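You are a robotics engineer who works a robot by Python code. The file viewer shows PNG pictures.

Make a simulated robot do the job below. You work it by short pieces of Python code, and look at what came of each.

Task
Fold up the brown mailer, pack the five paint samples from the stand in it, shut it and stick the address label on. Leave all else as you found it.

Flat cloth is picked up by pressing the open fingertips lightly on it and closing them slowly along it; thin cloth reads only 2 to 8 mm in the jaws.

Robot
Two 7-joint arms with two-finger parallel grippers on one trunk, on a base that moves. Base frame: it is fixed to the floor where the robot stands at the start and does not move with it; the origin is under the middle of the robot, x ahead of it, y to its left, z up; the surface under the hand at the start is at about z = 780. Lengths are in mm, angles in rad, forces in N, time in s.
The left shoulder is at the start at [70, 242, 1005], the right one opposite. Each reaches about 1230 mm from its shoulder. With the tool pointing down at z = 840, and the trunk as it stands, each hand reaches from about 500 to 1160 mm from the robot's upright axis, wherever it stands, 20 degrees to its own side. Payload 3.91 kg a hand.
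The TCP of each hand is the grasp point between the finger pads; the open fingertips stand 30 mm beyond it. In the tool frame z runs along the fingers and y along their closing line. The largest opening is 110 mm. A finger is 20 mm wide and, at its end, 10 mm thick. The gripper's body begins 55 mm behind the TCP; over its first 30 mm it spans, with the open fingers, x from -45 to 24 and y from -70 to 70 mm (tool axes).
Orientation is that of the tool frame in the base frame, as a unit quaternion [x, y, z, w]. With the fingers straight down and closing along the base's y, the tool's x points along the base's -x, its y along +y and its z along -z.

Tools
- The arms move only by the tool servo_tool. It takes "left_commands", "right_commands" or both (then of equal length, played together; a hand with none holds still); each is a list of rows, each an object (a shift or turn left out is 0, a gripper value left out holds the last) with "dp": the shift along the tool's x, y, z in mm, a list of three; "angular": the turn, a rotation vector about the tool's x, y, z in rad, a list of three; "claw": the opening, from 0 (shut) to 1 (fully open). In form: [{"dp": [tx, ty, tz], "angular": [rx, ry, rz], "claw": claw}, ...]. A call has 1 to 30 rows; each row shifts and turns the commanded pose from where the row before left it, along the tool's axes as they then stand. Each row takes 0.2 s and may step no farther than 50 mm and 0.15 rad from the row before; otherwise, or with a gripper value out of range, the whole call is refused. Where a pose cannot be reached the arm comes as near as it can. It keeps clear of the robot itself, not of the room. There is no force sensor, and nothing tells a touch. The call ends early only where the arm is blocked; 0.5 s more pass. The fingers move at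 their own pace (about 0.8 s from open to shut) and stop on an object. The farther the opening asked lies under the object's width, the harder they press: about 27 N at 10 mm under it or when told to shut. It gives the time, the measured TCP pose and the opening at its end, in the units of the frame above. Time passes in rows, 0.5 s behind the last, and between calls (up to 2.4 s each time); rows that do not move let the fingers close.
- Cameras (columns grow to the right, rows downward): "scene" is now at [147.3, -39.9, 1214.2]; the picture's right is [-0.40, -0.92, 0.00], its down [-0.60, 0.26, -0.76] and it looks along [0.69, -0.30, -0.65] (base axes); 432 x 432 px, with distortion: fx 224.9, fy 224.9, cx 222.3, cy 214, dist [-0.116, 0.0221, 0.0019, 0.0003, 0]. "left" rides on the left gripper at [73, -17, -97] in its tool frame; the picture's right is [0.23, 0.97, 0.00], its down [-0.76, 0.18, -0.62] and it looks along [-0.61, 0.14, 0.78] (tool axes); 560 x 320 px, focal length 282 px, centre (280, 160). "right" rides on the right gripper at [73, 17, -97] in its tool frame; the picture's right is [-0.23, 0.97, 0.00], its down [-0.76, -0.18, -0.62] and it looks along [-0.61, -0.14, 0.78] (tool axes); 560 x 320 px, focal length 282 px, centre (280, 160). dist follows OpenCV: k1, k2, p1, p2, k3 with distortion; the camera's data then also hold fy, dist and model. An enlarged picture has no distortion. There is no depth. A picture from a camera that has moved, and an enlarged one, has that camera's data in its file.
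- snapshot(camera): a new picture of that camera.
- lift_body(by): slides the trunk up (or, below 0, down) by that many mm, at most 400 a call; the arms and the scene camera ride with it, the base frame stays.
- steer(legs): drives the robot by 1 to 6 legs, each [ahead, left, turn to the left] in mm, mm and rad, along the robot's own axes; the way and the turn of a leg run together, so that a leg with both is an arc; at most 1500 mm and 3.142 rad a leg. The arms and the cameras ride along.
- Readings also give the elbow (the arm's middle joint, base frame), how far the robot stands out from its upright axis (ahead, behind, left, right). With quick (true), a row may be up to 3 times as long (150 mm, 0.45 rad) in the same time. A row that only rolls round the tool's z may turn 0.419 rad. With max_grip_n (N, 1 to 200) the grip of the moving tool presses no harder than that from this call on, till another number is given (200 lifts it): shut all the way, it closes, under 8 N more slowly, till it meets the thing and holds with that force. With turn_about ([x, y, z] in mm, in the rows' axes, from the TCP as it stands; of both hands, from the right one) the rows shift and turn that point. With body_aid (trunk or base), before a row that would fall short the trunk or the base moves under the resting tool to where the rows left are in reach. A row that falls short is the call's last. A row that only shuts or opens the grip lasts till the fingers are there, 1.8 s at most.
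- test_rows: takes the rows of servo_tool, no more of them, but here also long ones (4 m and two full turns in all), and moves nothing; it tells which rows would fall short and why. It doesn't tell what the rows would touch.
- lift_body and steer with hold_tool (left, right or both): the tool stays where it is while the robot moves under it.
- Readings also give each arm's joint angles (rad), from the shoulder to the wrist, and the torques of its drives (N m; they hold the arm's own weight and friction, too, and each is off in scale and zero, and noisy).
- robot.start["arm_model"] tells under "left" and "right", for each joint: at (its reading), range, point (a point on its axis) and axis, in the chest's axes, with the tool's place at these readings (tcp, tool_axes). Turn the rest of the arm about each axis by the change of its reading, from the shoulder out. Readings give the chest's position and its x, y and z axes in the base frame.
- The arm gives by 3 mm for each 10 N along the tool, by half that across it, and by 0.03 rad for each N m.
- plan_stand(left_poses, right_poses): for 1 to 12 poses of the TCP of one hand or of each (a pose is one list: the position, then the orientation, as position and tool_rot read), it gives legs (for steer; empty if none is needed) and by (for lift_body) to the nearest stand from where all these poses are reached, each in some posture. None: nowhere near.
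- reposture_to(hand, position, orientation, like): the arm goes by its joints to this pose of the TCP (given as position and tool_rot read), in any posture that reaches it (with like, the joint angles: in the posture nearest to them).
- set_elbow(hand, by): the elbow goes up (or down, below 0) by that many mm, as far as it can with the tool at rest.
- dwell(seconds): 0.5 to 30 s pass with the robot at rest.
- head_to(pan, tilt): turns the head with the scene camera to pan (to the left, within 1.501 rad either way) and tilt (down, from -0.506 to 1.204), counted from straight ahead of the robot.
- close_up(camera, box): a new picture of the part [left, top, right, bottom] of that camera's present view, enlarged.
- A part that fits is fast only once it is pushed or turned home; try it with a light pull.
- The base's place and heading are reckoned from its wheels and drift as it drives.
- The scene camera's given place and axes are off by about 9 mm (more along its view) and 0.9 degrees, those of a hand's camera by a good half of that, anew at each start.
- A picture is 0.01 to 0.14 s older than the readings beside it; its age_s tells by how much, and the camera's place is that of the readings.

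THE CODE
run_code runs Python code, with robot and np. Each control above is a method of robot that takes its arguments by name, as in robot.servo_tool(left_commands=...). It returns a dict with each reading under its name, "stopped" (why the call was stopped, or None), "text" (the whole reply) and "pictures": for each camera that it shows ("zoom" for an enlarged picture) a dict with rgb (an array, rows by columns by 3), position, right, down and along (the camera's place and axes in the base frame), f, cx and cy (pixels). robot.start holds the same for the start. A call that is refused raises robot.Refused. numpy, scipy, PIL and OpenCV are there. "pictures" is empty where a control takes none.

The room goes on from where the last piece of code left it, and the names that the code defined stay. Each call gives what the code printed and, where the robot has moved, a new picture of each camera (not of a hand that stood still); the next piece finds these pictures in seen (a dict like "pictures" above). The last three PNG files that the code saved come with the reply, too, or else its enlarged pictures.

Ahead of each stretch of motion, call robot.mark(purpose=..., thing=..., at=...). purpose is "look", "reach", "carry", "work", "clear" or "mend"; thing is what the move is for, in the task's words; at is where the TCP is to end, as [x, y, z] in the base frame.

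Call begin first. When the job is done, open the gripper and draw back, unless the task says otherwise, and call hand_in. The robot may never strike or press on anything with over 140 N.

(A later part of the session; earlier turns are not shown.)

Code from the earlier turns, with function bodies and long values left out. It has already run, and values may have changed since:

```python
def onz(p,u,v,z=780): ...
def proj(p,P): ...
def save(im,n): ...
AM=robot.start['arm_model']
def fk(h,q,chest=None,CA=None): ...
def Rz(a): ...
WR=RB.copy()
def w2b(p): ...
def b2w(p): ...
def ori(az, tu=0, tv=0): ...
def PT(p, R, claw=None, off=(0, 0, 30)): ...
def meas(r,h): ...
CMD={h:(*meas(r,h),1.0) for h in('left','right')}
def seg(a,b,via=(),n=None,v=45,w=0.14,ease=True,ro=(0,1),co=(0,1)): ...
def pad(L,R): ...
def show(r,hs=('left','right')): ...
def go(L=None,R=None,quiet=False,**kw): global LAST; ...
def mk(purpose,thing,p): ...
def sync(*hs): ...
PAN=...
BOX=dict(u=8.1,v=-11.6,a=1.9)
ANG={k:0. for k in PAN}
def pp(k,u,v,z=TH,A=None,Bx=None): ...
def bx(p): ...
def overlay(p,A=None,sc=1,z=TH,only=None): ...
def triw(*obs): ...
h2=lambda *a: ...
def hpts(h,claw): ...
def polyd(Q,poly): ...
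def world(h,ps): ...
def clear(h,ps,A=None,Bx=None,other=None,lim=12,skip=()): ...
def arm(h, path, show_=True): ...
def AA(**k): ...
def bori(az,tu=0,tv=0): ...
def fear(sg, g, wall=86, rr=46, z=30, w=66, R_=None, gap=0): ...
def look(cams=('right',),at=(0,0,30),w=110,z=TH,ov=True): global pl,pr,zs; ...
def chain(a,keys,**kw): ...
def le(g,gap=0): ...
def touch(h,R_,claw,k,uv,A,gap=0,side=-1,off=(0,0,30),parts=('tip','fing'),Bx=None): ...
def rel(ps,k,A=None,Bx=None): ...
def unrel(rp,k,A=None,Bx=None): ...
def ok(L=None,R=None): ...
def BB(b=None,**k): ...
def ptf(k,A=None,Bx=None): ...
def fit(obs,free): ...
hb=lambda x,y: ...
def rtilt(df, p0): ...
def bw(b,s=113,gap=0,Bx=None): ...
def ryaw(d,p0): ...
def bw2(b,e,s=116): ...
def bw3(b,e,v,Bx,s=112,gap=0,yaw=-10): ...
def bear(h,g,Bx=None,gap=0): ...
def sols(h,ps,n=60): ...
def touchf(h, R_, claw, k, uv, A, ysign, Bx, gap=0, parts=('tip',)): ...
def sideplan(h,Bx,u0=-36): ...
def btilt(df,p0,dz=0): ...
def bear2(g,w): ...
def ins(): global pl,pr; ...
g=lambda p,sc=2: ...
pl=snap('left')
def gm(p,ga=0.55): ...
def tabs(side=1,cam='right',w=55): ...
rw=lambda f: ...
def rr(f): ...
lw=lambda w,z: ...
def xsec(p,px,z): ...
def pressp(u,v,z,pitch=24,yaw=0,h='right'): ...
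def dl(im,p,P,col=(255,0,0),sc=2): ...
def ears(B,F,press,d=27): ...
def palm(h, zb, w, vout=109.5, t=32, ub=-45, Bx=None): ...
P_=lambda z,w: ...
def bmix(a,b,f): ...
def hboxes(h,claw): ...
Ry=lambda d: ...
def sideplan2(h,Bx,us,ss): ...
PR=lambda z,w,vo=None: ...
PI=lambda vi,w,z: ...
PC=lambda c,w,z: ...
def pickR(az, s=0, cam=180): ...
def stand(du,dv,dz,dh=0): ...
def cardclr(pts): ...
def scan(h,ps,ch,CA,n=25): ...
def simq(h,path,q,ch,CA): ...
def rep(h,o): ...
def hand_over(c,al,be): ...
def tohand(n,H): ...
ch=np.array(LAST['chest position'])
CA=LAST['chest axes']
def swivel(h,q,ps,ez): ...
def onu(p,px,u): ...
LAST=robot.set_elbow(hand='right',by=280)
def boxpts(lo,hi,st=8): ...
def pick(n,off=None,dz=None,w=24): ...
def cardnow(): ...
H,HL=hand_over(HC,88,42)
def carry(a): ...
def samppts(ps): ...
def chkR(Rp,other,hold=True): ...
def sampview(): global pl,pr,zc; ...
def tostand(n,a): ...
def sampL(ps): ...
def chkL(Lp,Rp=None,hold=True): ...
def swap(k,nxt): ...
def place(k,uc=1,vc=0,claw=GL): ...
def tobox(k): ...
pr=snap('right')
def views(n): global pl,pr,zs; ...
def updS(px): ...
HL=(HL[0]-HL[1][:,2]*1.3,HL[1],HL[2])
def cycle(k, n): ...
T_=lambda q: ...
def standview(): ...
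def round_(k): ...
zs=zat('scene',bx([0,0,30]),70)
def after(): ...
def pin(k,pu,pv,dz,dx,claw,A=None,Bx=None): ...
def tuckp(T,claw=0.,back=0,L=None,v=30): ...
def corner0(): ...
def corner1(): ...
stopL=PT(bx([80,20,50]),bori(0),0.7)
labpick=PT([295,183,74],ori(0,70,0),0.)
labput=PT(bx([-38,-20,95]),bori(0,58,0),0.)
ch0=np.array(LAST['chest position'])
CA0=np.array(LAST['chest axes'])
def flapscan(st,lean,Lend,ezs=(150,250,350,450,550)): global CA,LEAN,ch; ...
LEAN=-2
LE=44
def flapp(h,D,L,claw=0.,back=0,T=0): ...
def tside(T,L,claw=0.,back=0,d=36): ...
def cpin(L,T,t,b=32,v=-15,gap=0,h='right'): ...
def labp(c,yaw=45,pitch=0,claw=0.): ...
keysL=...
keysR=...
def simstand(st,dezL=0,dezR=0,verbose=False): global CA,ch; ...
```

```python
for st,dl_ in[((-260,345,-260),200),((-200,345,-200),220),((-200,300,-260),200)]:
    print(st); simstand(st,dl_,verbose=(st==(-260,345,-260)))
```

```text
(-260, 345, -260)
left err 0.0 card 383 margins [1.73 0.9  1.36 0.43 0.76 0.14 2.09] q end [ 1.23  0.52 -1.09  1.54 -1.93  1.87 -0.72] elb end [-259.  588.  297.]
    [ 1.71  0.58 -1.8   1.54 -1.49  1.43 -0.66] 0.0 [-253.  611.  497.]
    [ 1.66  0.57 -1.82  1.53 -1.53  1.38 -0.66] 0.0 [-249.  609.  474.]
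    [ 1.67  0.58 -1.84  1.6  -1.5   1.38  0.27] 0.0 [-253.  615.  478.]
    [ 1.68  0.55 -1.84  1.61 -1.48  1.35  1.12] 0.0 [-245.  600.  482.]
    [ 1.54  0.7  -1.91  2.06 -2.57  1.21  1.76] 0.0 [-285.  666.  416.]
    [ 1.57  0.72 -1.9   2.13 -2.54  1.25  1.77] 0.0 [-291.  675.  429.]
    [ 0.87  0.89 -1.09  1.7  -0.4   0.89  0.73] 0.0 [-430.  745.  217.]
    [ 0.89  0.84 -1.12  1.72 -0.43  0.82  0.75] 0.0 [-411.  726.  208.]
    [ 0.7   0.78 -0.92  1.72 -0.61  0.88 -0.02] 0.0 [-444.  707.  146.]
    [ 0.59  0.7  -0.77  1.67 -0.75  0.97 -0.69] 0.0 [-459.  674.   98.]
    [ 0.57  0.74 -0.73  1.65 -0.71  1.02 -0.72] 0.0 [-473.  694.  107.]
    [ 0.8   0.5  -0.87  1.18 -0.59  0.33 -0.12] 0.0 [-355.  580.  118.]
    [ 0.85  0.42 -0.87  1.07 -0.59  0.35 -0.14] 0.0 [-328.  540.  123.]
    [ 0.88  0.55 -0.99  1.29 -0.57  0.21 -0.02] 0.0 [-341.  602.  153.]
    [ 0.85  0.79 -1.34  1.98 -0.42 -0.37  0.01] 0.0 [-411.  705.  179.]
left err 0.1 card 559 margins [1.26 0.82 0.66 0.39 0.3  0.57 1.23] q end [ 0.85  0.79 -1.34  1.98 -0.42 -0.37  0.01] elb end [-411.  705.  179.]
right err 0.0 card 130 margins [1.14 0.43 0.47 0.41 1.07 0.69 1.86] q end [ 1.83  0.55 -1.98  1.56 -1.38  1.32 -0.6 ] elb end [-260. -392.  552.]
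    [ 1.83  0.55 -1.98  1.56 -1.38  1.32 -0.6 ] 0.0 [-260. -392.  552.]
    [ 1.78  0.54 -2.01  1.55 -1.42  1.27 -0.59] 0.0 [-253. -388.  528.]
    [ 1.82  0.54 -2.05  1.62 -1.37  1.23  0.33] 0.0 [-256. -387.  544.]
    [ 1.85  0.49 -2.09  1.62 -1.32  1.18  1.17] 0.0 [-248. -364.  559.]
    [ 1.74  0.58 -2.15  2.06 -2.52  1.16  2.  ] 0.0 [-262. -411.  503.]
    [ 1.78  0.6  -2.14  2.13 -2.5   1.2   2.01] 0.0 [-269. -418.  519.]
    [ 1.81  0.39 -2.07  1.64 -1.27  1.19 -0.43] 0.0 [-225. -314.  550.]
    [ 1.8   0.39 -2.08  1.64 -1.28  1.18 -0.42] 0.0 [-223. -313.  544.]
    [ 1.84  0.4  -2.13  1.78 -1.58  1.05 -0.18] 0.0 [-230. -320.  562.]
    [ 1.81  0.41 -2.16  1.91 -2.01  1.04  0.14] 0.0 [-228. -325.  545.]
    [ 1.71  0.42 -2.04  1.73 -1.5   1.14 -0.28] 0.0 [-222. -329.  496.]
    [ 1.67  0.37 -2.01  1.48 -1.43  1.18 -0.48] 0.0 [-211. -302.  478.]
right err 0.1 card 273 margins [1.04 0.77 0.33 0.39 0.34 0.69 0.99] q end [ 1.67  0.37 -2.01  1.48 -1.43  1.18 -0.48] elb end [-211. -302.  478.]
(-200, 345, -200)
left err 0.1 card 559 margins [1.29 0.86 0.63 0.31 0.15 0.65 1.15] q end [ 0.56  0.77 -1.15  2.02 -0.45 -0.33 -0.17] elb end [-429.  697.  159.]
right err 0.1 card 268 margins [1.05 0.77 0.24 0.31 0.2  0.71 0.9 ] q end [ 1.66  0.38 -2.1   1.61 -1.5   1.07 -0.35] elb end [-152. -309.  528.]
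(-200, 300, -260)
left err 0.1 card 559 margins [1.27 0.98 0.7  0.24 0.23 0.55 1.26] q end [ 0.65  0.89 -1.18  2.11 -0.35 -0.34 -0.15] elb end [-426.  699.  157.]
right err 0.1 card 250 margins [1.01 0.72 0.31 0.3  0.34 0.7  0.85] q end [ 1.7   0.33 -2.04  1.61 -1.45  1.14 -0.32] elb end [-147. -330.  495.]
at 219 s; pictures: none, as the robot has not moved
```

```python
ch,CA=ch0,CA0
Lp,Rp=swap(4,None); n1=len(Lp)
FL0=flapp('left',0,0,26/110,back=52); FR0=flapp('right',0,0,26/110,back=52)
pl_=place(4); po=(pl_[0],pl_[1],85/110); top=(np.r_[pl_[0][:2],30+85],pl_[1],85/110)
L2=seg(Lp[-1],pl_,n=3)+[po,po]+seg(po,top,n=2,ease=False)+seg(top,FL0,via=[top[0]+[-10,20,110],FL0[0]+[-50,0,20]],v=48,co=(0.2,0.9))
Hb=Rp[-1]; R2=seg(Hb,FR0,via=[Hb[0]+[30,40,20],FR0[0]+[0,-60,25]],v=45,w=0.14)
R2=[Hb]*max(0,len(L2)-len(R2))+R2; print(len(L2),len(R2))
Lq,Rq=pad(L2,R2); chkL(Lq,Rq,False); chkR(Rq,None,False)
print(clear('left',FL0,ANG,BOX,lim=30),clear('right',FR0,ANG,BOX,lim=30))
```

```text
14 15
{'B': 4.5, 'L': 4.5, 'T': 4.0, 'F': 10.4, 'Dl': 18.3}
left err 0.1 card 461 margins [1.82 1.25 1.17 0.41 0.64 0.73 2.11] q end [ 0.84  1.29 -1.27  1.97 -1.96  1.28 -0.89] elb end [-317.  512.  586.]
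{}
right err 0.0 card 150 margins [1.44 0.44 0.51 0.33 1.07 0.87 1.77] q end [ 1.53  0.03 -2.05  1.69 -1.7   1.14  0.16] elb end [  75. -470.  662.]
{'Dl': ('tip', 27.0)} {'Dr': ('tip', 26.9)}
at 219 s; pictures: none, as the robot has not moved
```

```python
L2=seg(Lp[-1],pl_,n=3)+[po,po]+seg(po,top,n=2,ease=False)+seg(top,FL0,via=[top[0]+[-30,30,110],FL0[0]+[-70,15,20]],v=48,co=(0.1,0.7))
R2=[Hb]*max(0,len(L2)-15)+R2[-15:]; Lq,Rq=pad(L2,R2); chkL(Lq[7:],Rq[7:],False)
if ok(Lp,Rp):
    mk('reach','blue paint sample (hand-over)',HL); r=go(L=Lp[:5],quiet=True); print(r['left_width'])
    if 72<r['left_width']<77 and not r['stopped']:
        mk('carry','blue paint sample',pl_); r=go(L=Lp[5:]+L2[:5],R=Rp[5:])
        if not r['stopped'] and ok(L2[5:],R2[-15:]):
            mk('reach','dust flaps of the mailer',FL0); go(L=L2[5:],R=R2[-15:])
look(('right','left'),at=(20,0,70),w=120,ov=False)
```

```text
{'L': 10.5, 'T': 12.4}
left err 0.1 card 470 margins [1.85 1.22 1.23 0.39 0.69 0.72 2.11] q end [ 0.82  1.29 -1.24  1.97 -1.96  1.29 -0.89] elb end [-318.  512.  583.]
24 rows: every row is in reach
74.1
left tip [ 10.3 105.4  29.1] err [0.1 0.1 1.1] rot err [-0.1 -0.2  0.3] w 85.0 q [0.609, 1.059, -1.326, 1.92, -2.241, 1.168, -0.654] elb [-286.  452.  466.]
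right tip [   2.9 -248.4  276.9] err [ 0.1  2.1 -1.3] rot err [ 0.2  0.2 -0.2] w 24.0 q [1.264, 0.873, -1.848, 2.203, -1.873, 0.461, 1.333] elb [-114. -877.  582.]
15 rows: every row is in reach
left tip [ 72.8 241.4 212.1] err [-1.5  1.3  1.8] rot err [-0.3 -0.   0.1] w 25.6 q [0.796, 1.302, -1.218, 1.991, -1.972, 1.283, -0.88] elb [-329.  510.  592.]
right tip [ 64.6 -33.8 210.2] err [ 0.1  0.2 -0.1] rot err [-0.1  0.2 -0.1] w 24.9 q [1.548, 0.028, -2.072, 1.709, -1.702, 1.115, 0.19] elb [  72. -467.  675.]
at 231 s; pictures: scene, right, left, a.png, b.png
```

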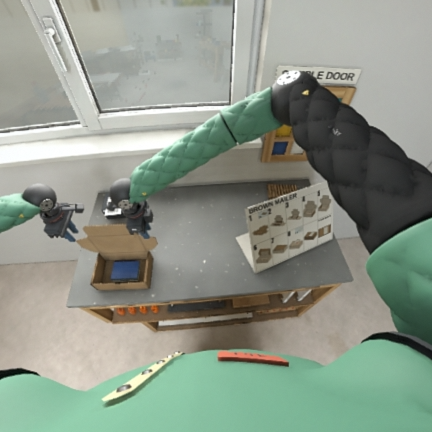

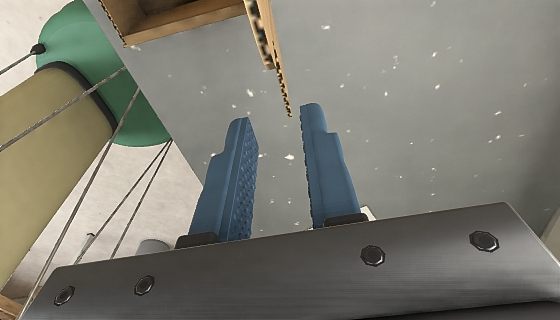

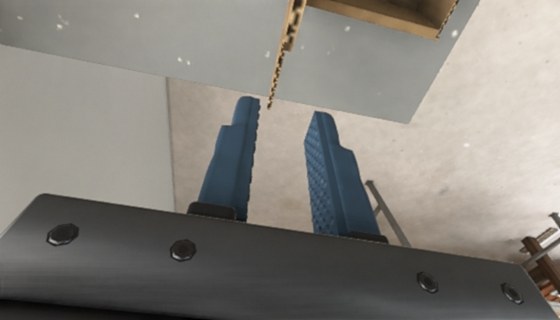

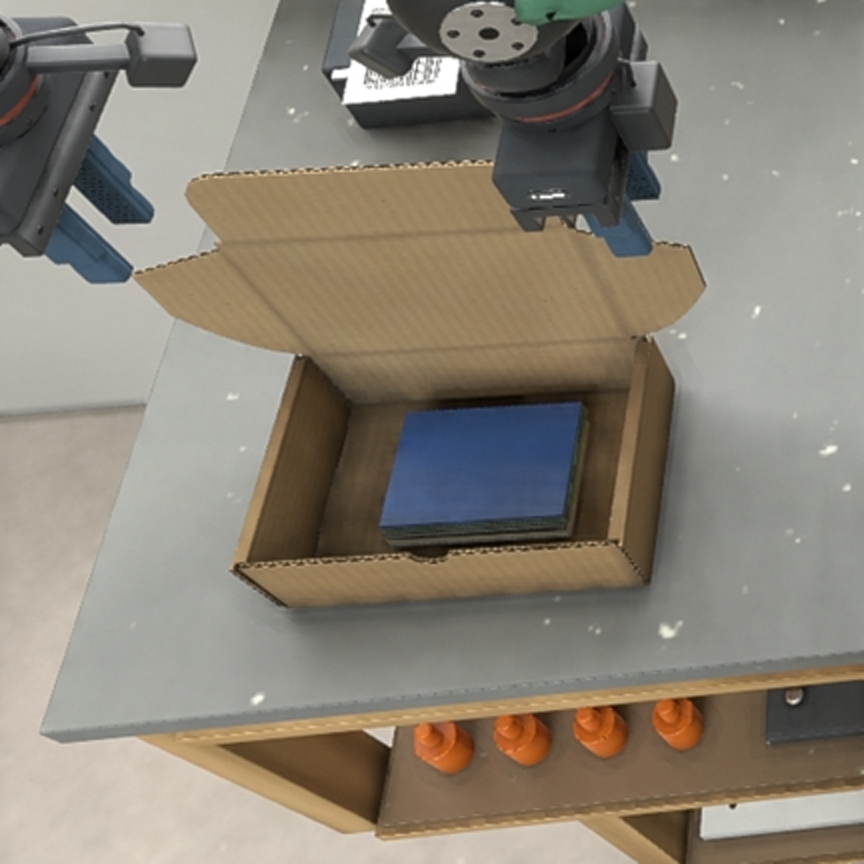

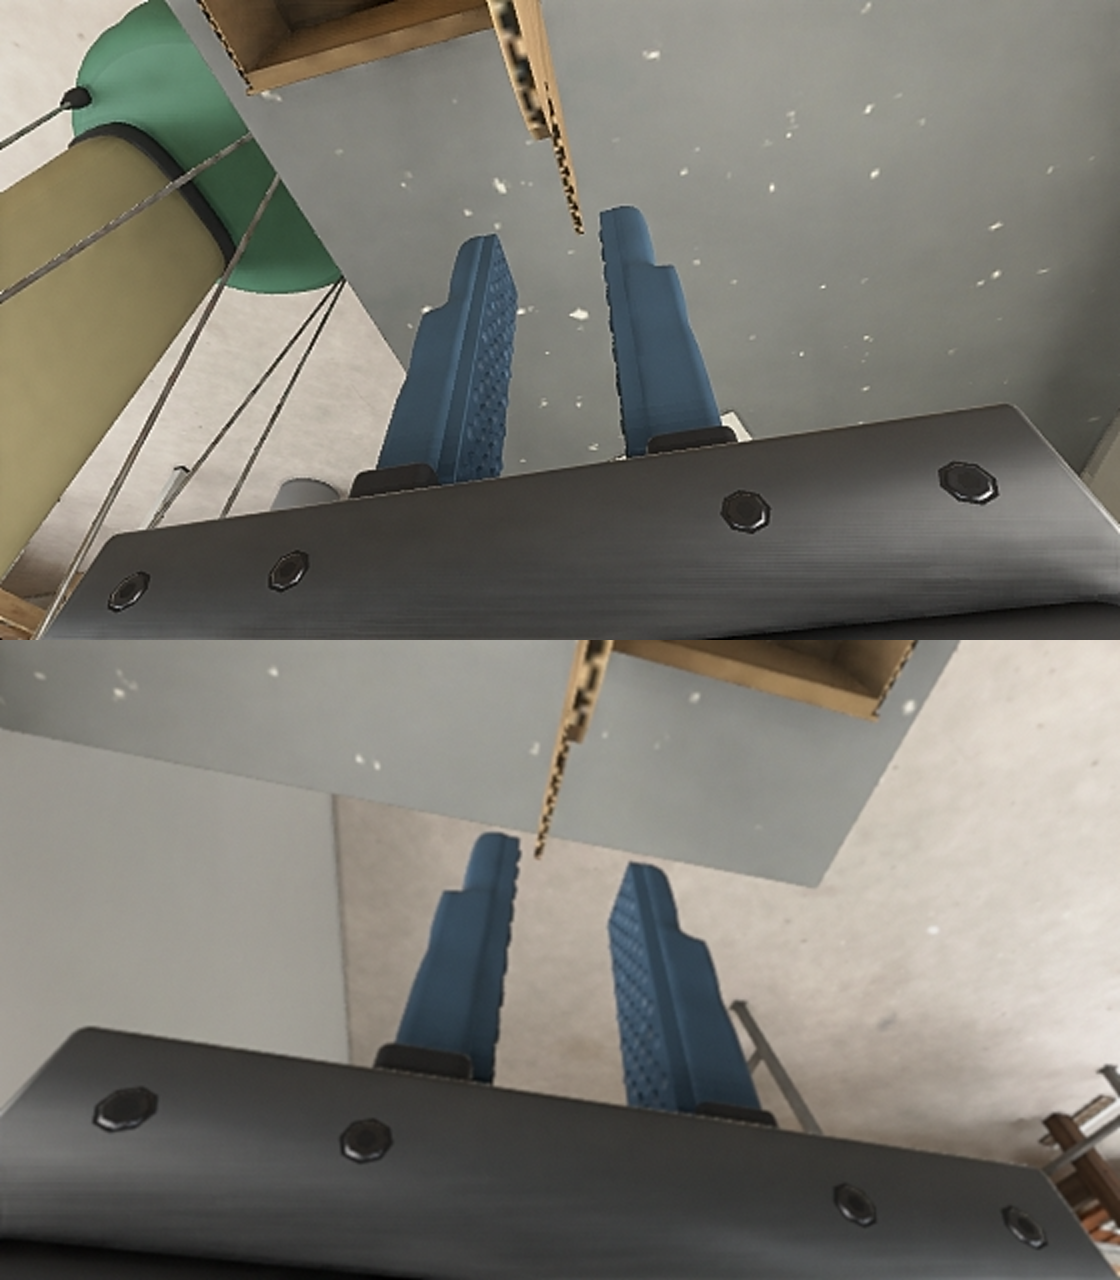

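```python
robot.mark(purpose='reach',thing='dust flaps of the mailer',at=[float(x) for x in w2b(FL0[0])])
hd=LAST['robot x, y, heading'][2]; d=Rz(hd).T@WR@[-260,345,0]; print(d)
LAST=robot.steer(legs=[[float(d[0]),float(d[1]),0.]],hold_tool='both'); print(LAST['stopped'],LAST['robot x, y, heading'],LAST['text'][:200]); show(LAST)
if not LAST['stopped']:
    LAST=robot.lift_body(by=-260,hold_tool='both'); print(LAST['stopped']); show(LAST)
print(b2w(np.array(LAST['chest position'])))
look(('right','left'),at=(20,0,90),w=140,ov=True)
```

```text
[-260.22  344.84    0.  ]
None [-261.9, 11.8, -0.161] t: 239.8
left_position: [614.3, 8.3, 1023.0]
left_tool_rot: [-0.635, 0.772, 0.001, 0.023]
left_width: 25.6
left_joint angles: [1.047, 0.532, -1.258, 1.452, -2.07, 1.546, -0.744]
left_joint torques: [5
left tip [ 76.2 243.2 213. ] err [1.9 2.8 2.7] rot err [ 0.1 -0.1  0.3] w 25.6 q [1.047, 0.532, -1.258, 1.452, -2.07, 1.546, -0.744] elb [-294.  587.  472.]
right tip [ 69.9 -31.4 209.8] err [ 5.4  2.6 -0.5] rot err [-0.1  0.1  0.1] w 24.9 q [1.578, 0.475, -2.105, 1.463, -1.555, 1.056, -0.541] elb [-224. -360.  688.]
None
left tip [ 76.  241.7 214.3] err [1.7 1.4 4. ] rot err [ 0.1 -0.1  0.3] w 25.6 q [1.278, 0.559, -1.14, 1.581, -1.881, 1.843, -0.681] elb [-262.  604.  318.]
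right tip [ 69.3 -32.  210.3] err [4.8 2.  0. ] rot err [-0.1  0.1  0. ] w 24.9 q [1.859, 0.555, -1.998, 1.593, -1.375, 1.311, -0.571] elb [-262. -398.  566.]
[-776.42  102.54  441.9 ]
at 244 s; pictures: scene, right, left, a.png, b.png
```

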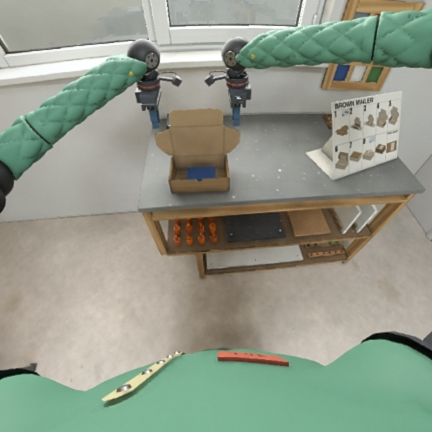

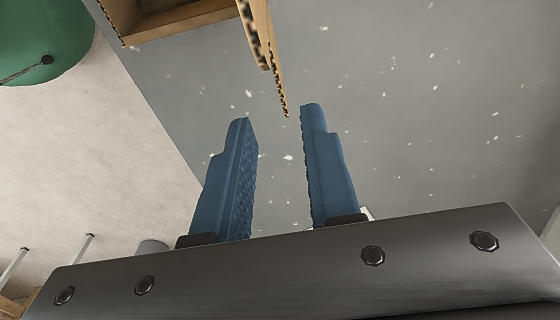

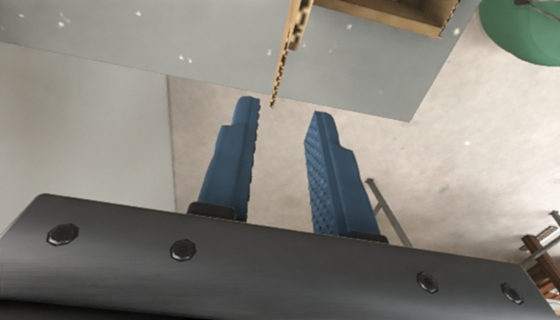

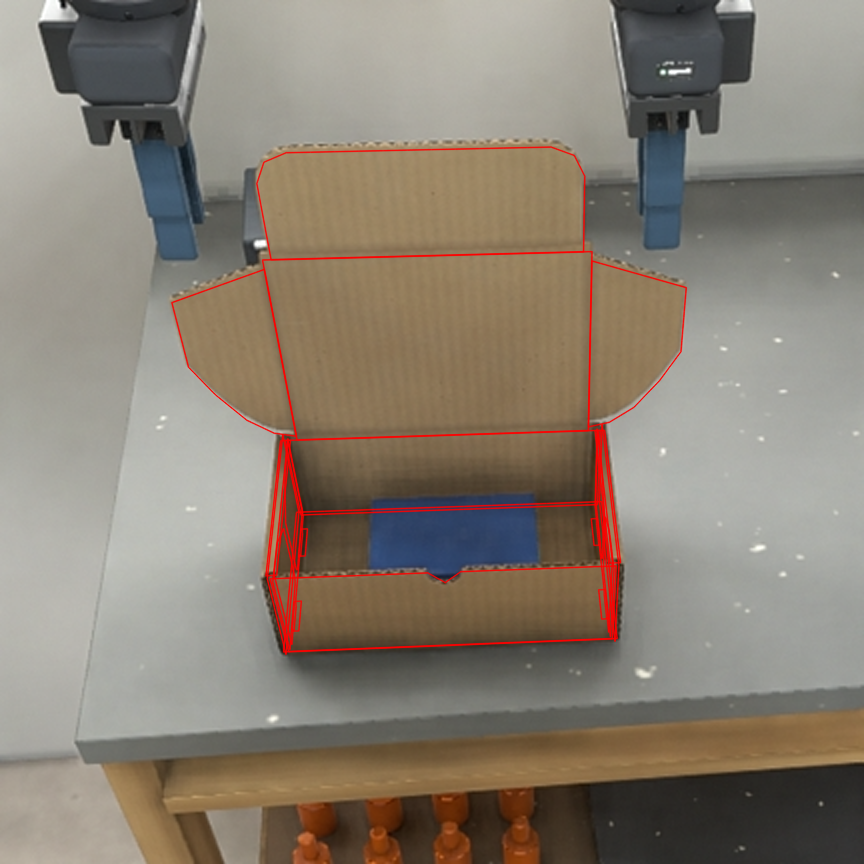

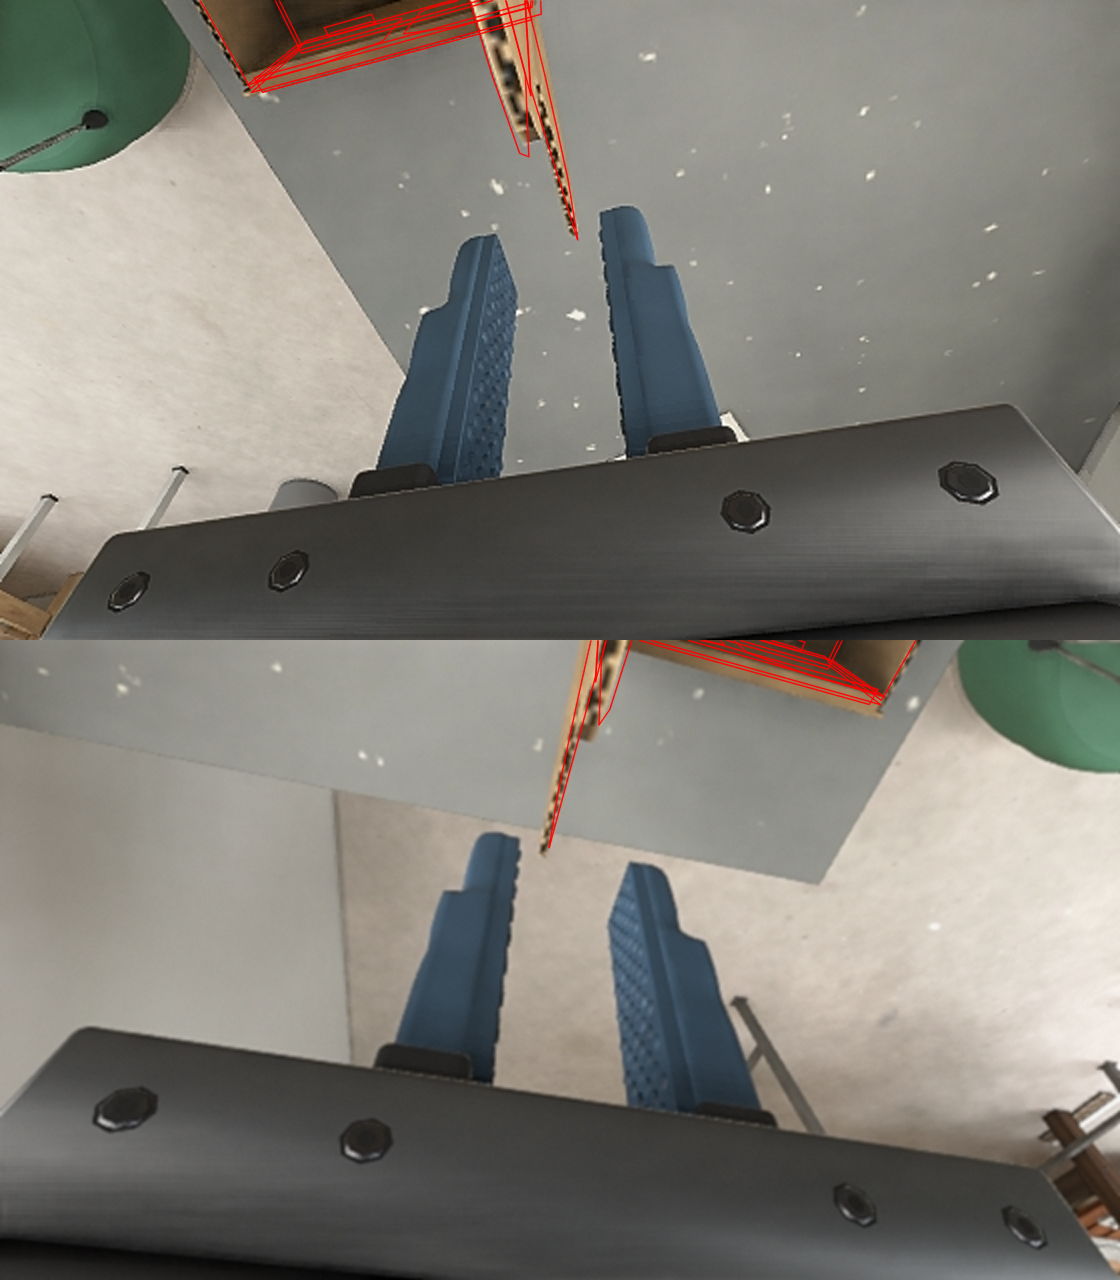

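```python
LAST=robot.set_elbow(hand='left',by=190); print(LAST['stopped']); sync('left','right'); show(LAST)
ch=np.array(LAST['chest position']); CA=LAST['chest axes']
look(('right','left'),at=(20,0,90),w=140,ov=False)
```

```text
None
left tip [ 76.3 242.5 212.2] err [0. 0. 0.] rot err [0. 0. 0.] w 25.6 q [1.733, 0.595, -1.808, 1.58, -1.491, 1.433, -0.634] elb [-263.  619.  513.]
right tip [ 68.8 -32.2 209.5] err [0. 0. 0.] rot err [0. 0. 0.] w 24.9 q [1.861, 0.555, -2.0, 1.593, -1.374, 1.309, -0.571] elb [-262. -398.  566.]
at 246 s; pictures: scene, a.png, b.png
```

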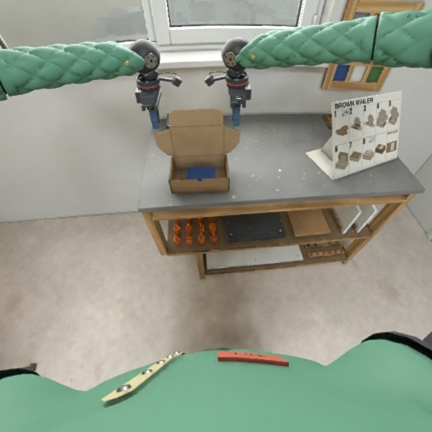

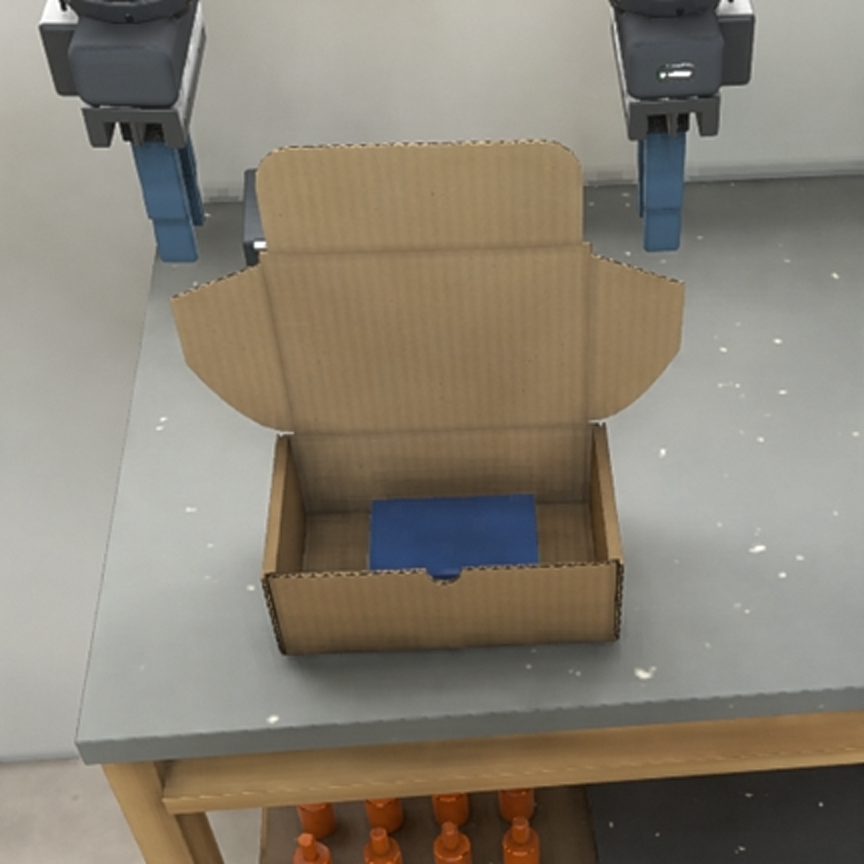

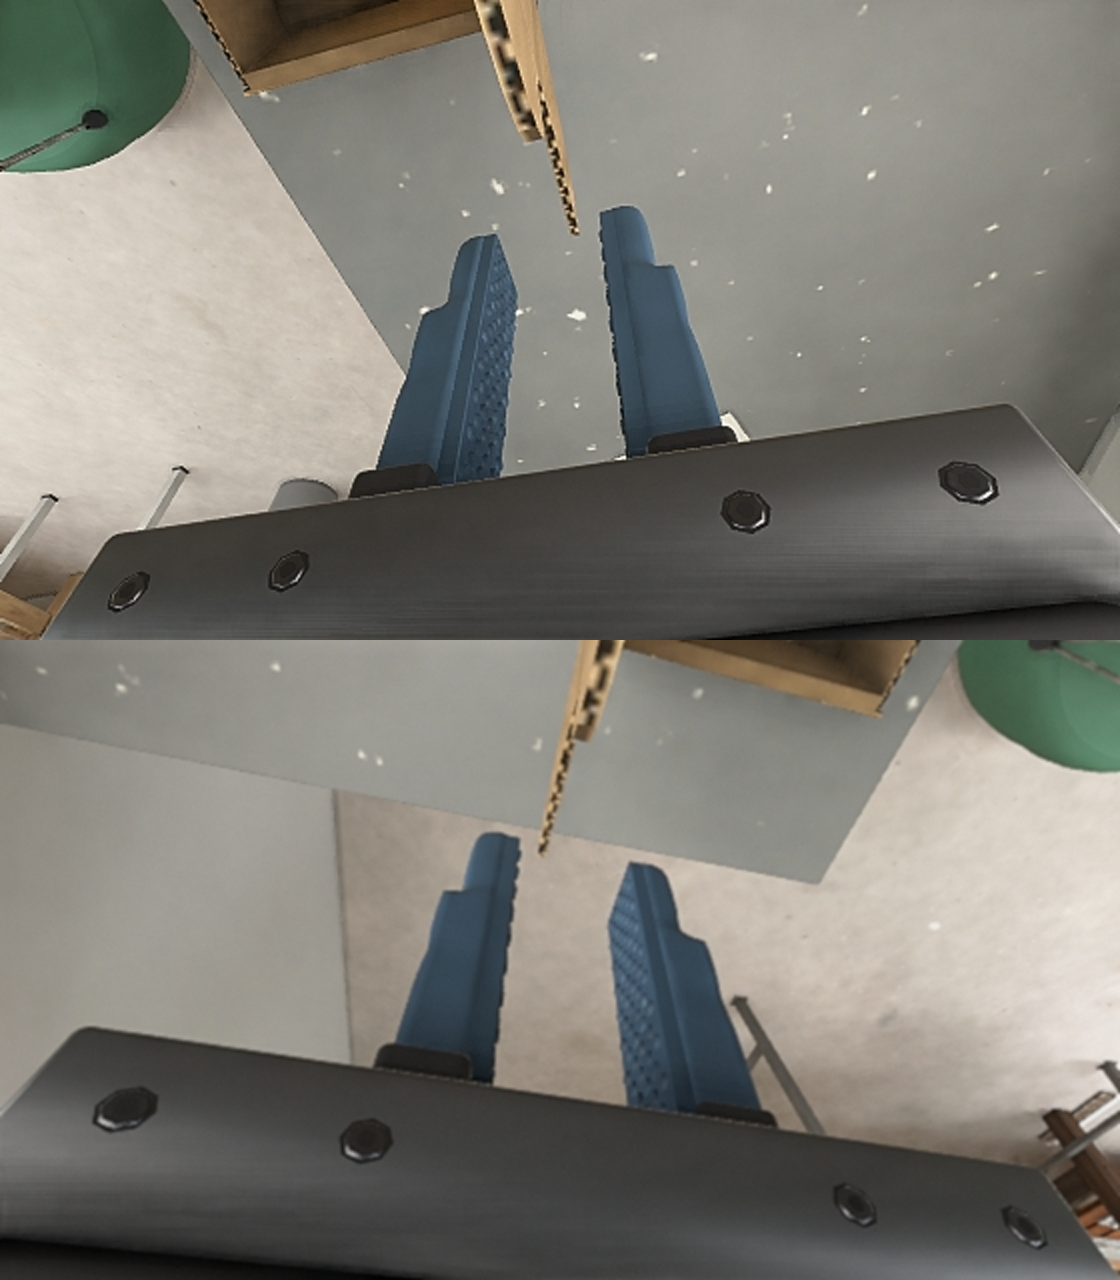

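```python
for h,px in(('left',(179,261)),('right',(662,250))):
    m=meas(LAST,h); ys=-np.sign(m[1][0,1]); P=m[0]+m[1]@[0,ys*(LAST[h+'_width']/2+8),30]; print(h,proj(zs,w2b(P))*2,px)
obs=[(zs,'F',(-134,105,1.5),h2(270,576)),(zs,'F',(-134,-105,1.5),h2(616,563)),(zs,'F',(-66.5,105,0),h2(287,654)),(zs,'F',(-66.5,-105,0),h2(614,640)),(zs,'L',(262,97,1.5),h2(260,252)),(zs,'L',(262,-97,1.5),h2(590,243)),
(zs,'Dl',(236,155.5,1.5),h2(171,298)),(zs,'Dr',(236,-155.5,1.5),h2(684,283)),(zs,'B',(133,105,1.5),h2(282,435)),(zs,'B',(133,-105,1.5),h2(603,424)),
(pr,'Dr',(236,-155.5,1.5),h2(575,234)),(pr,'Or',(-67.5,-176,0),h2(245,96)),(pl,'Dl',(236,155.5,1.5),hb(541,854)),(pl,'Ol',(-67.5,176,0),hb(880,717))]
fit(obs,['u','v','a','F','B','L'])
for h,k,cam,px in(('left','Dl',pl,hb(541,854)),('right','Dr',pr,h2(575,234))):
    c=pp(k,236,155.5*(1 if h=='left' else -1),1.5); print(h,c.round(1),b2w(onz(cam,*px,780+c[2])).round(1))
```

```text
left [[179.3 263. ]] (179, 261)
right [[661.47 252.53]] (662, 250)
{'u': 7.6, 'v': 106.4, 'a': -2.1, 'F': 92.8, 'B': 87.8, 'L': 1.4} res [-0.8 -0.2 -1.1  0.2 -0.3  1.4 -1.8  2.3  0.9  3.   0.2  3.6  0.2  0.8  0.3  1.2  1.5  0.7 -2.9  1.7  4.2  0.   2.1 -0.9 -1.  -2.1 -0.5 -1.5]
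left [ 83.3 259.2 171.3] [ 82.  261.4 171.3]
right [ 73.  -51.6 171.3] [ 68.9 -50.4 171.3]
at 246 s; pictures: none, as the robot has not moved
```

```python
BOX.update(u=7.0,v=106.8,a=-2.0); ANG.update(F=90,B=88.5,L=0.5,T=0,Dl=0,Dr=0); L0=0.5; LE=45.5  # lid at 44 deg from upright
DL=[(0,L0),(3,L0),(10,L0),(18,L0),(26,L0),(34,L0),(42,L0),(50,L0),(58,L0),(66,L0),(74,L0),(82,L0+.5),(89,3),(94,8),(96,15),(96,23),(96,31),(96,38),(96,43),(96,LE)]
def both(f): return f('left'),f('right')
Lp,Rp=both(lambda h:seg(CMD[h],flapp(h,0,L0,25/110),n=3)+[flapp(h,0,L0,0)]*2+[flapp(h,D_,L_) for D_,L_ in DL])
for (D_,L_),a,b in list(zip(DL,Lp[5:],Rp[5:]))[::3]+[(DL[-1],Lp[-1],Rp[-1])]:
    A=AA(L=L_,Dl=D_,Dr=D_); print(D_,L_,clear('left',(a[0],a[1],3/110),A,BOX,other=b,skip=('Dl',)),clear('right',(b[0],b[1],3/110),A,BOX,skip=('Dr',)))
arm('left',Lp); arm('right',Rp); print(ok(Lp,Rp))
```

```text
0 0.5 {'T': ('cam', 8.1)} {'T': ('cam', 8.1)}
18 0.5 {'T': ('cam', 11.7)} {'T': ('cam', 11.7)}
42 0.5 {} {}
66 0.5 {} {}
89 3 {} {}
96 23 {'T': ('body', 7.2)} {'T': ('body', 7.2)}
96 43 {'T': ('body', 7.2)} {'T': ('body', 7.2)}
96 45.5 {'T': ('body', 7.2)} {'T': ('body', 7.2)}
left q [ 1.6   0.69 -1.96  2.07 -2.52  1.19  1.76] elbow [-275.  663.  438.] card clearance 565 ik err 0.0
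right q [ 1.82  0.55 -2.23  2.07 -2.47  1.12  2.03] elbow [-248. -395.  536.] card clearance 268 ik err 0.0
25 rows: every row is in reach
True
at 246 s; pictures: scene
```

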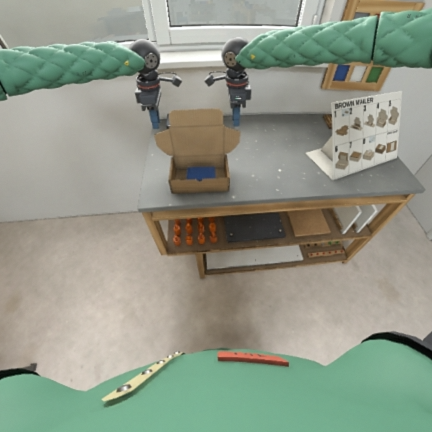

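```python
mk('reach','dust flaps of the mailer',Lp[4]); r=go(L=Lp[:5],R=Rp[:5])
if not r['stopped'] and 1<r['left_width']<4.5 and 1<r['right_width']<4.5:
    mk('work','dust flaps of the mailer',Lp[-1]); go(L=Lp[6:19],R=Rp[6:19]); ANG.update(Dl=94,Dr=94,L=8)
look(('right','left'),at=(20,0,110),w=140,ov=True)
```

```text
left tip [ 81.5 242.5 156.7] err [ 0.3 -0.8 -1.6] rot err [-0.  -0.4 -0. ] w 1.7 q [1.667, 0.578, -1.819, 1.534, -1.503, 1.407, -0.665] elb [-249.  608.  478.]
right tip [ 71.6 -34.  157.1] err [ 0.2  0.6 -1.2] rot err [-0.1 -0.1 -0. ] w 1.8 q [1.794, 0.541, -2.009, 1.557, -1.384, 1.288, -0.588] elb [-252. -393.  534.]
left tip [ 25.  202.4 155.5] err [-1.2  2.2  2.4] rot err [-0.1  0.1  0.1] w 1.7 q [1.717, 0.595, -1.883, 1.724, -1.564, 1.281, 1.155] elb [-258.  619.  501.]
right tip [ 20.1  12.8 154.8] err [0.4 0.4 1.7] rot err [ 0.  -0.1 -0. ] w 1.8 q [1.908, 0.501, -2.15, 1.73, -1.405, 1.091, 1.229] elb [-255. -374.  583.]
at 252 s; pictures: scene, right, left, a.png, b.png
```

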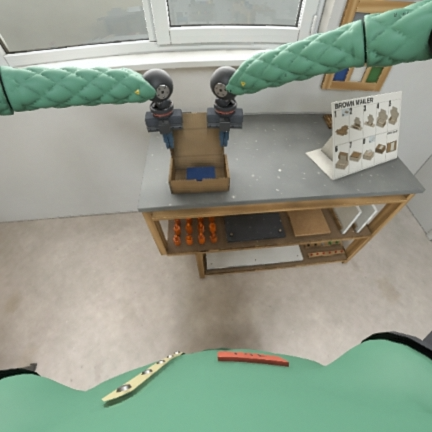

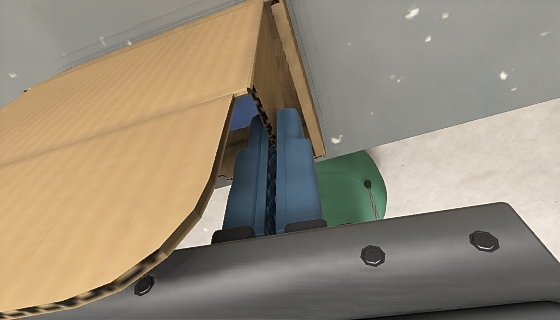

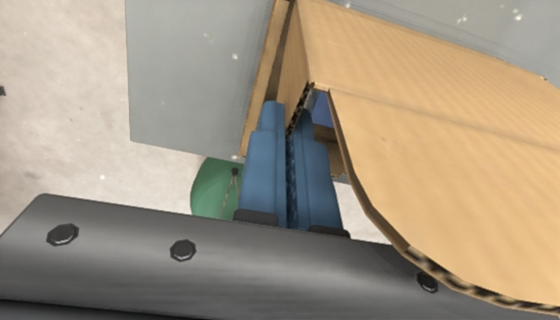

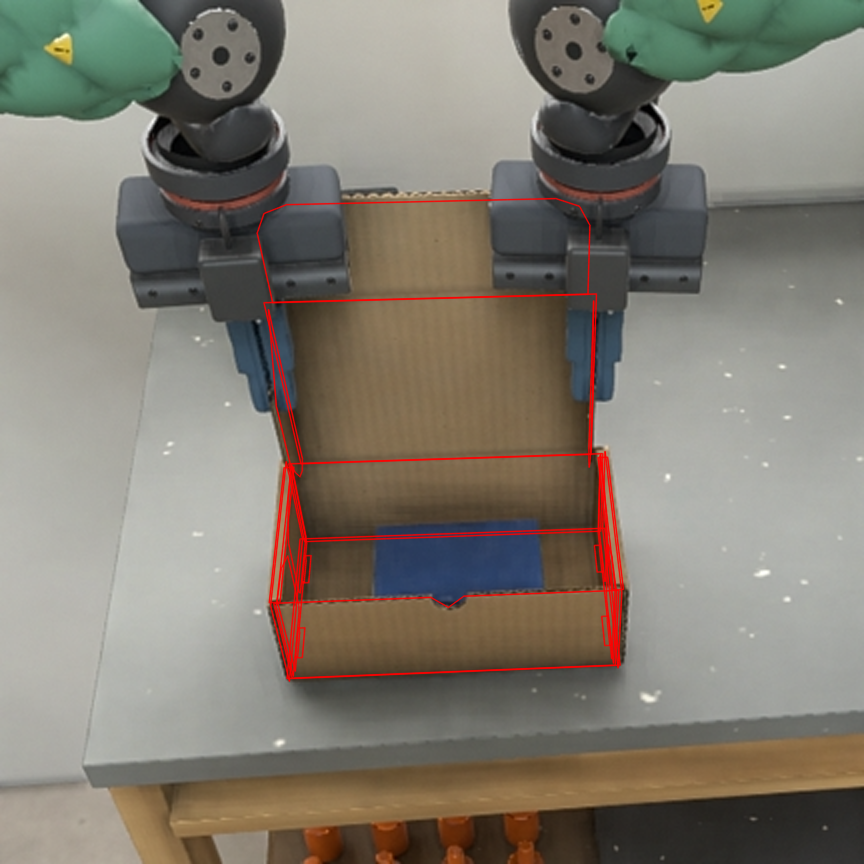

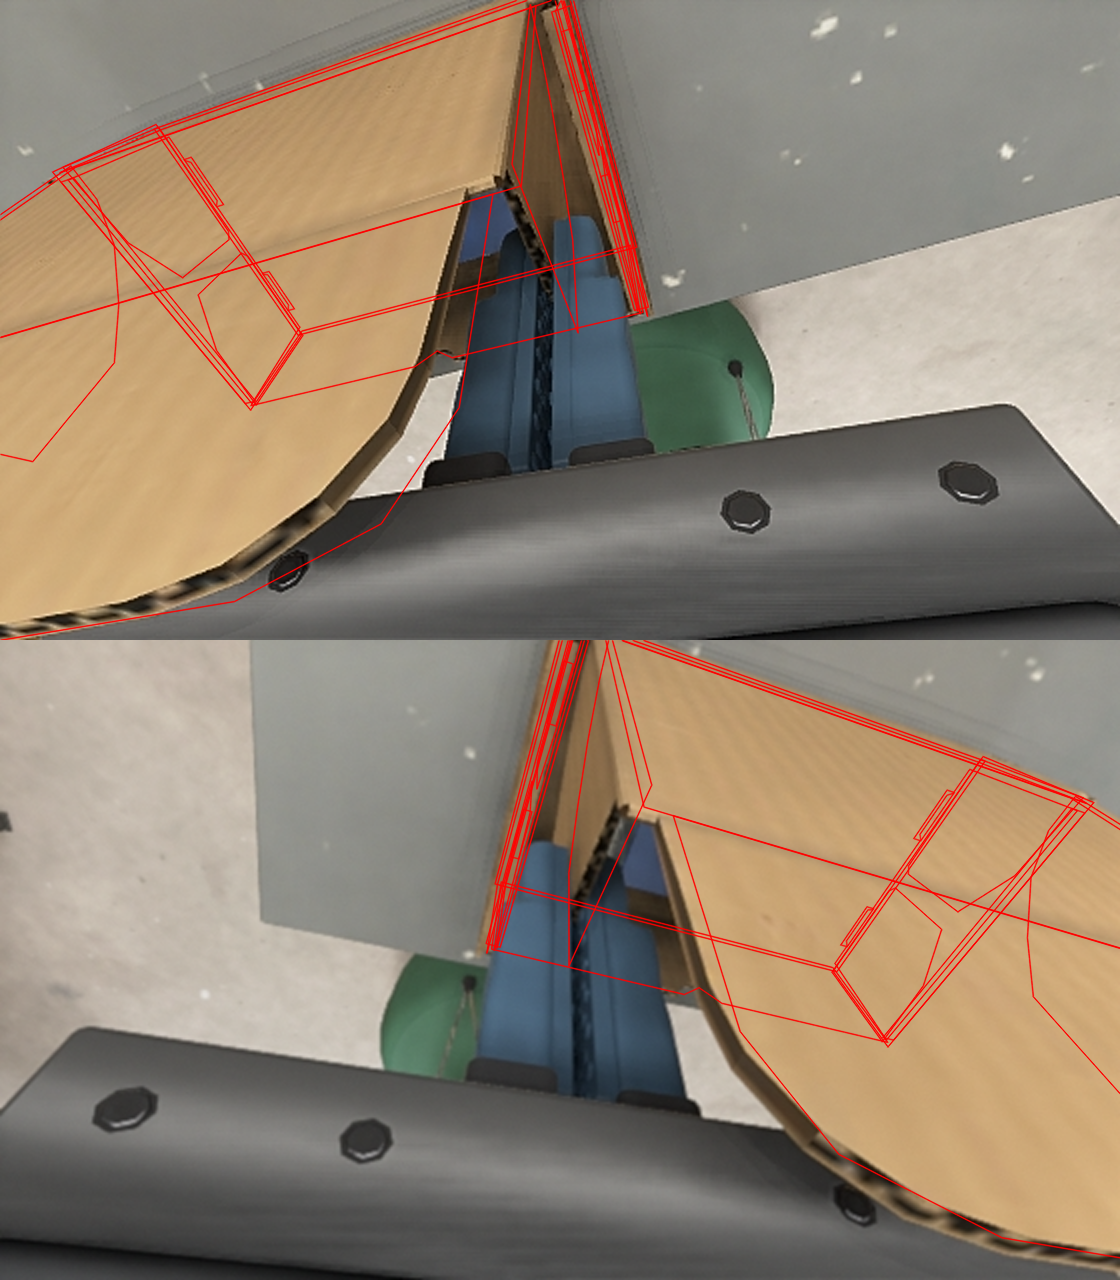

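```python
mk('work','lid of the mailer',Lp[-1]); go(L=Lp[19:],R=Rp[19:]); ANG.update(Dl=96,Dr=96,L=LE)
look(('right','left'),at=(0,0,100),w=130,ov=False); save(overlay(zs,sc=2),'c.png')
```

```text
left tip [-13.4 202.  105. ] err [1.  1.9 0.8] rot err [-0.1 -0.4  0.2] w 1.7 q [1.635, 0.684, -2.0, 2.082, -2.532, 1.178, 1.799] elb [-280.  659.  457.]
right tip [-21.   16.  104.6] err [-0.2  0.8  0.3] rot err [ 0.2 -0.5 -0.1] w 1.8 q [1.784, 0.569, -2.182, 2.082, -2.491, 1.159, 2.014] elb [-258. -405.  525.]
at 254 s; pictures: scene, right, left, a.png, b.png, c.png
```

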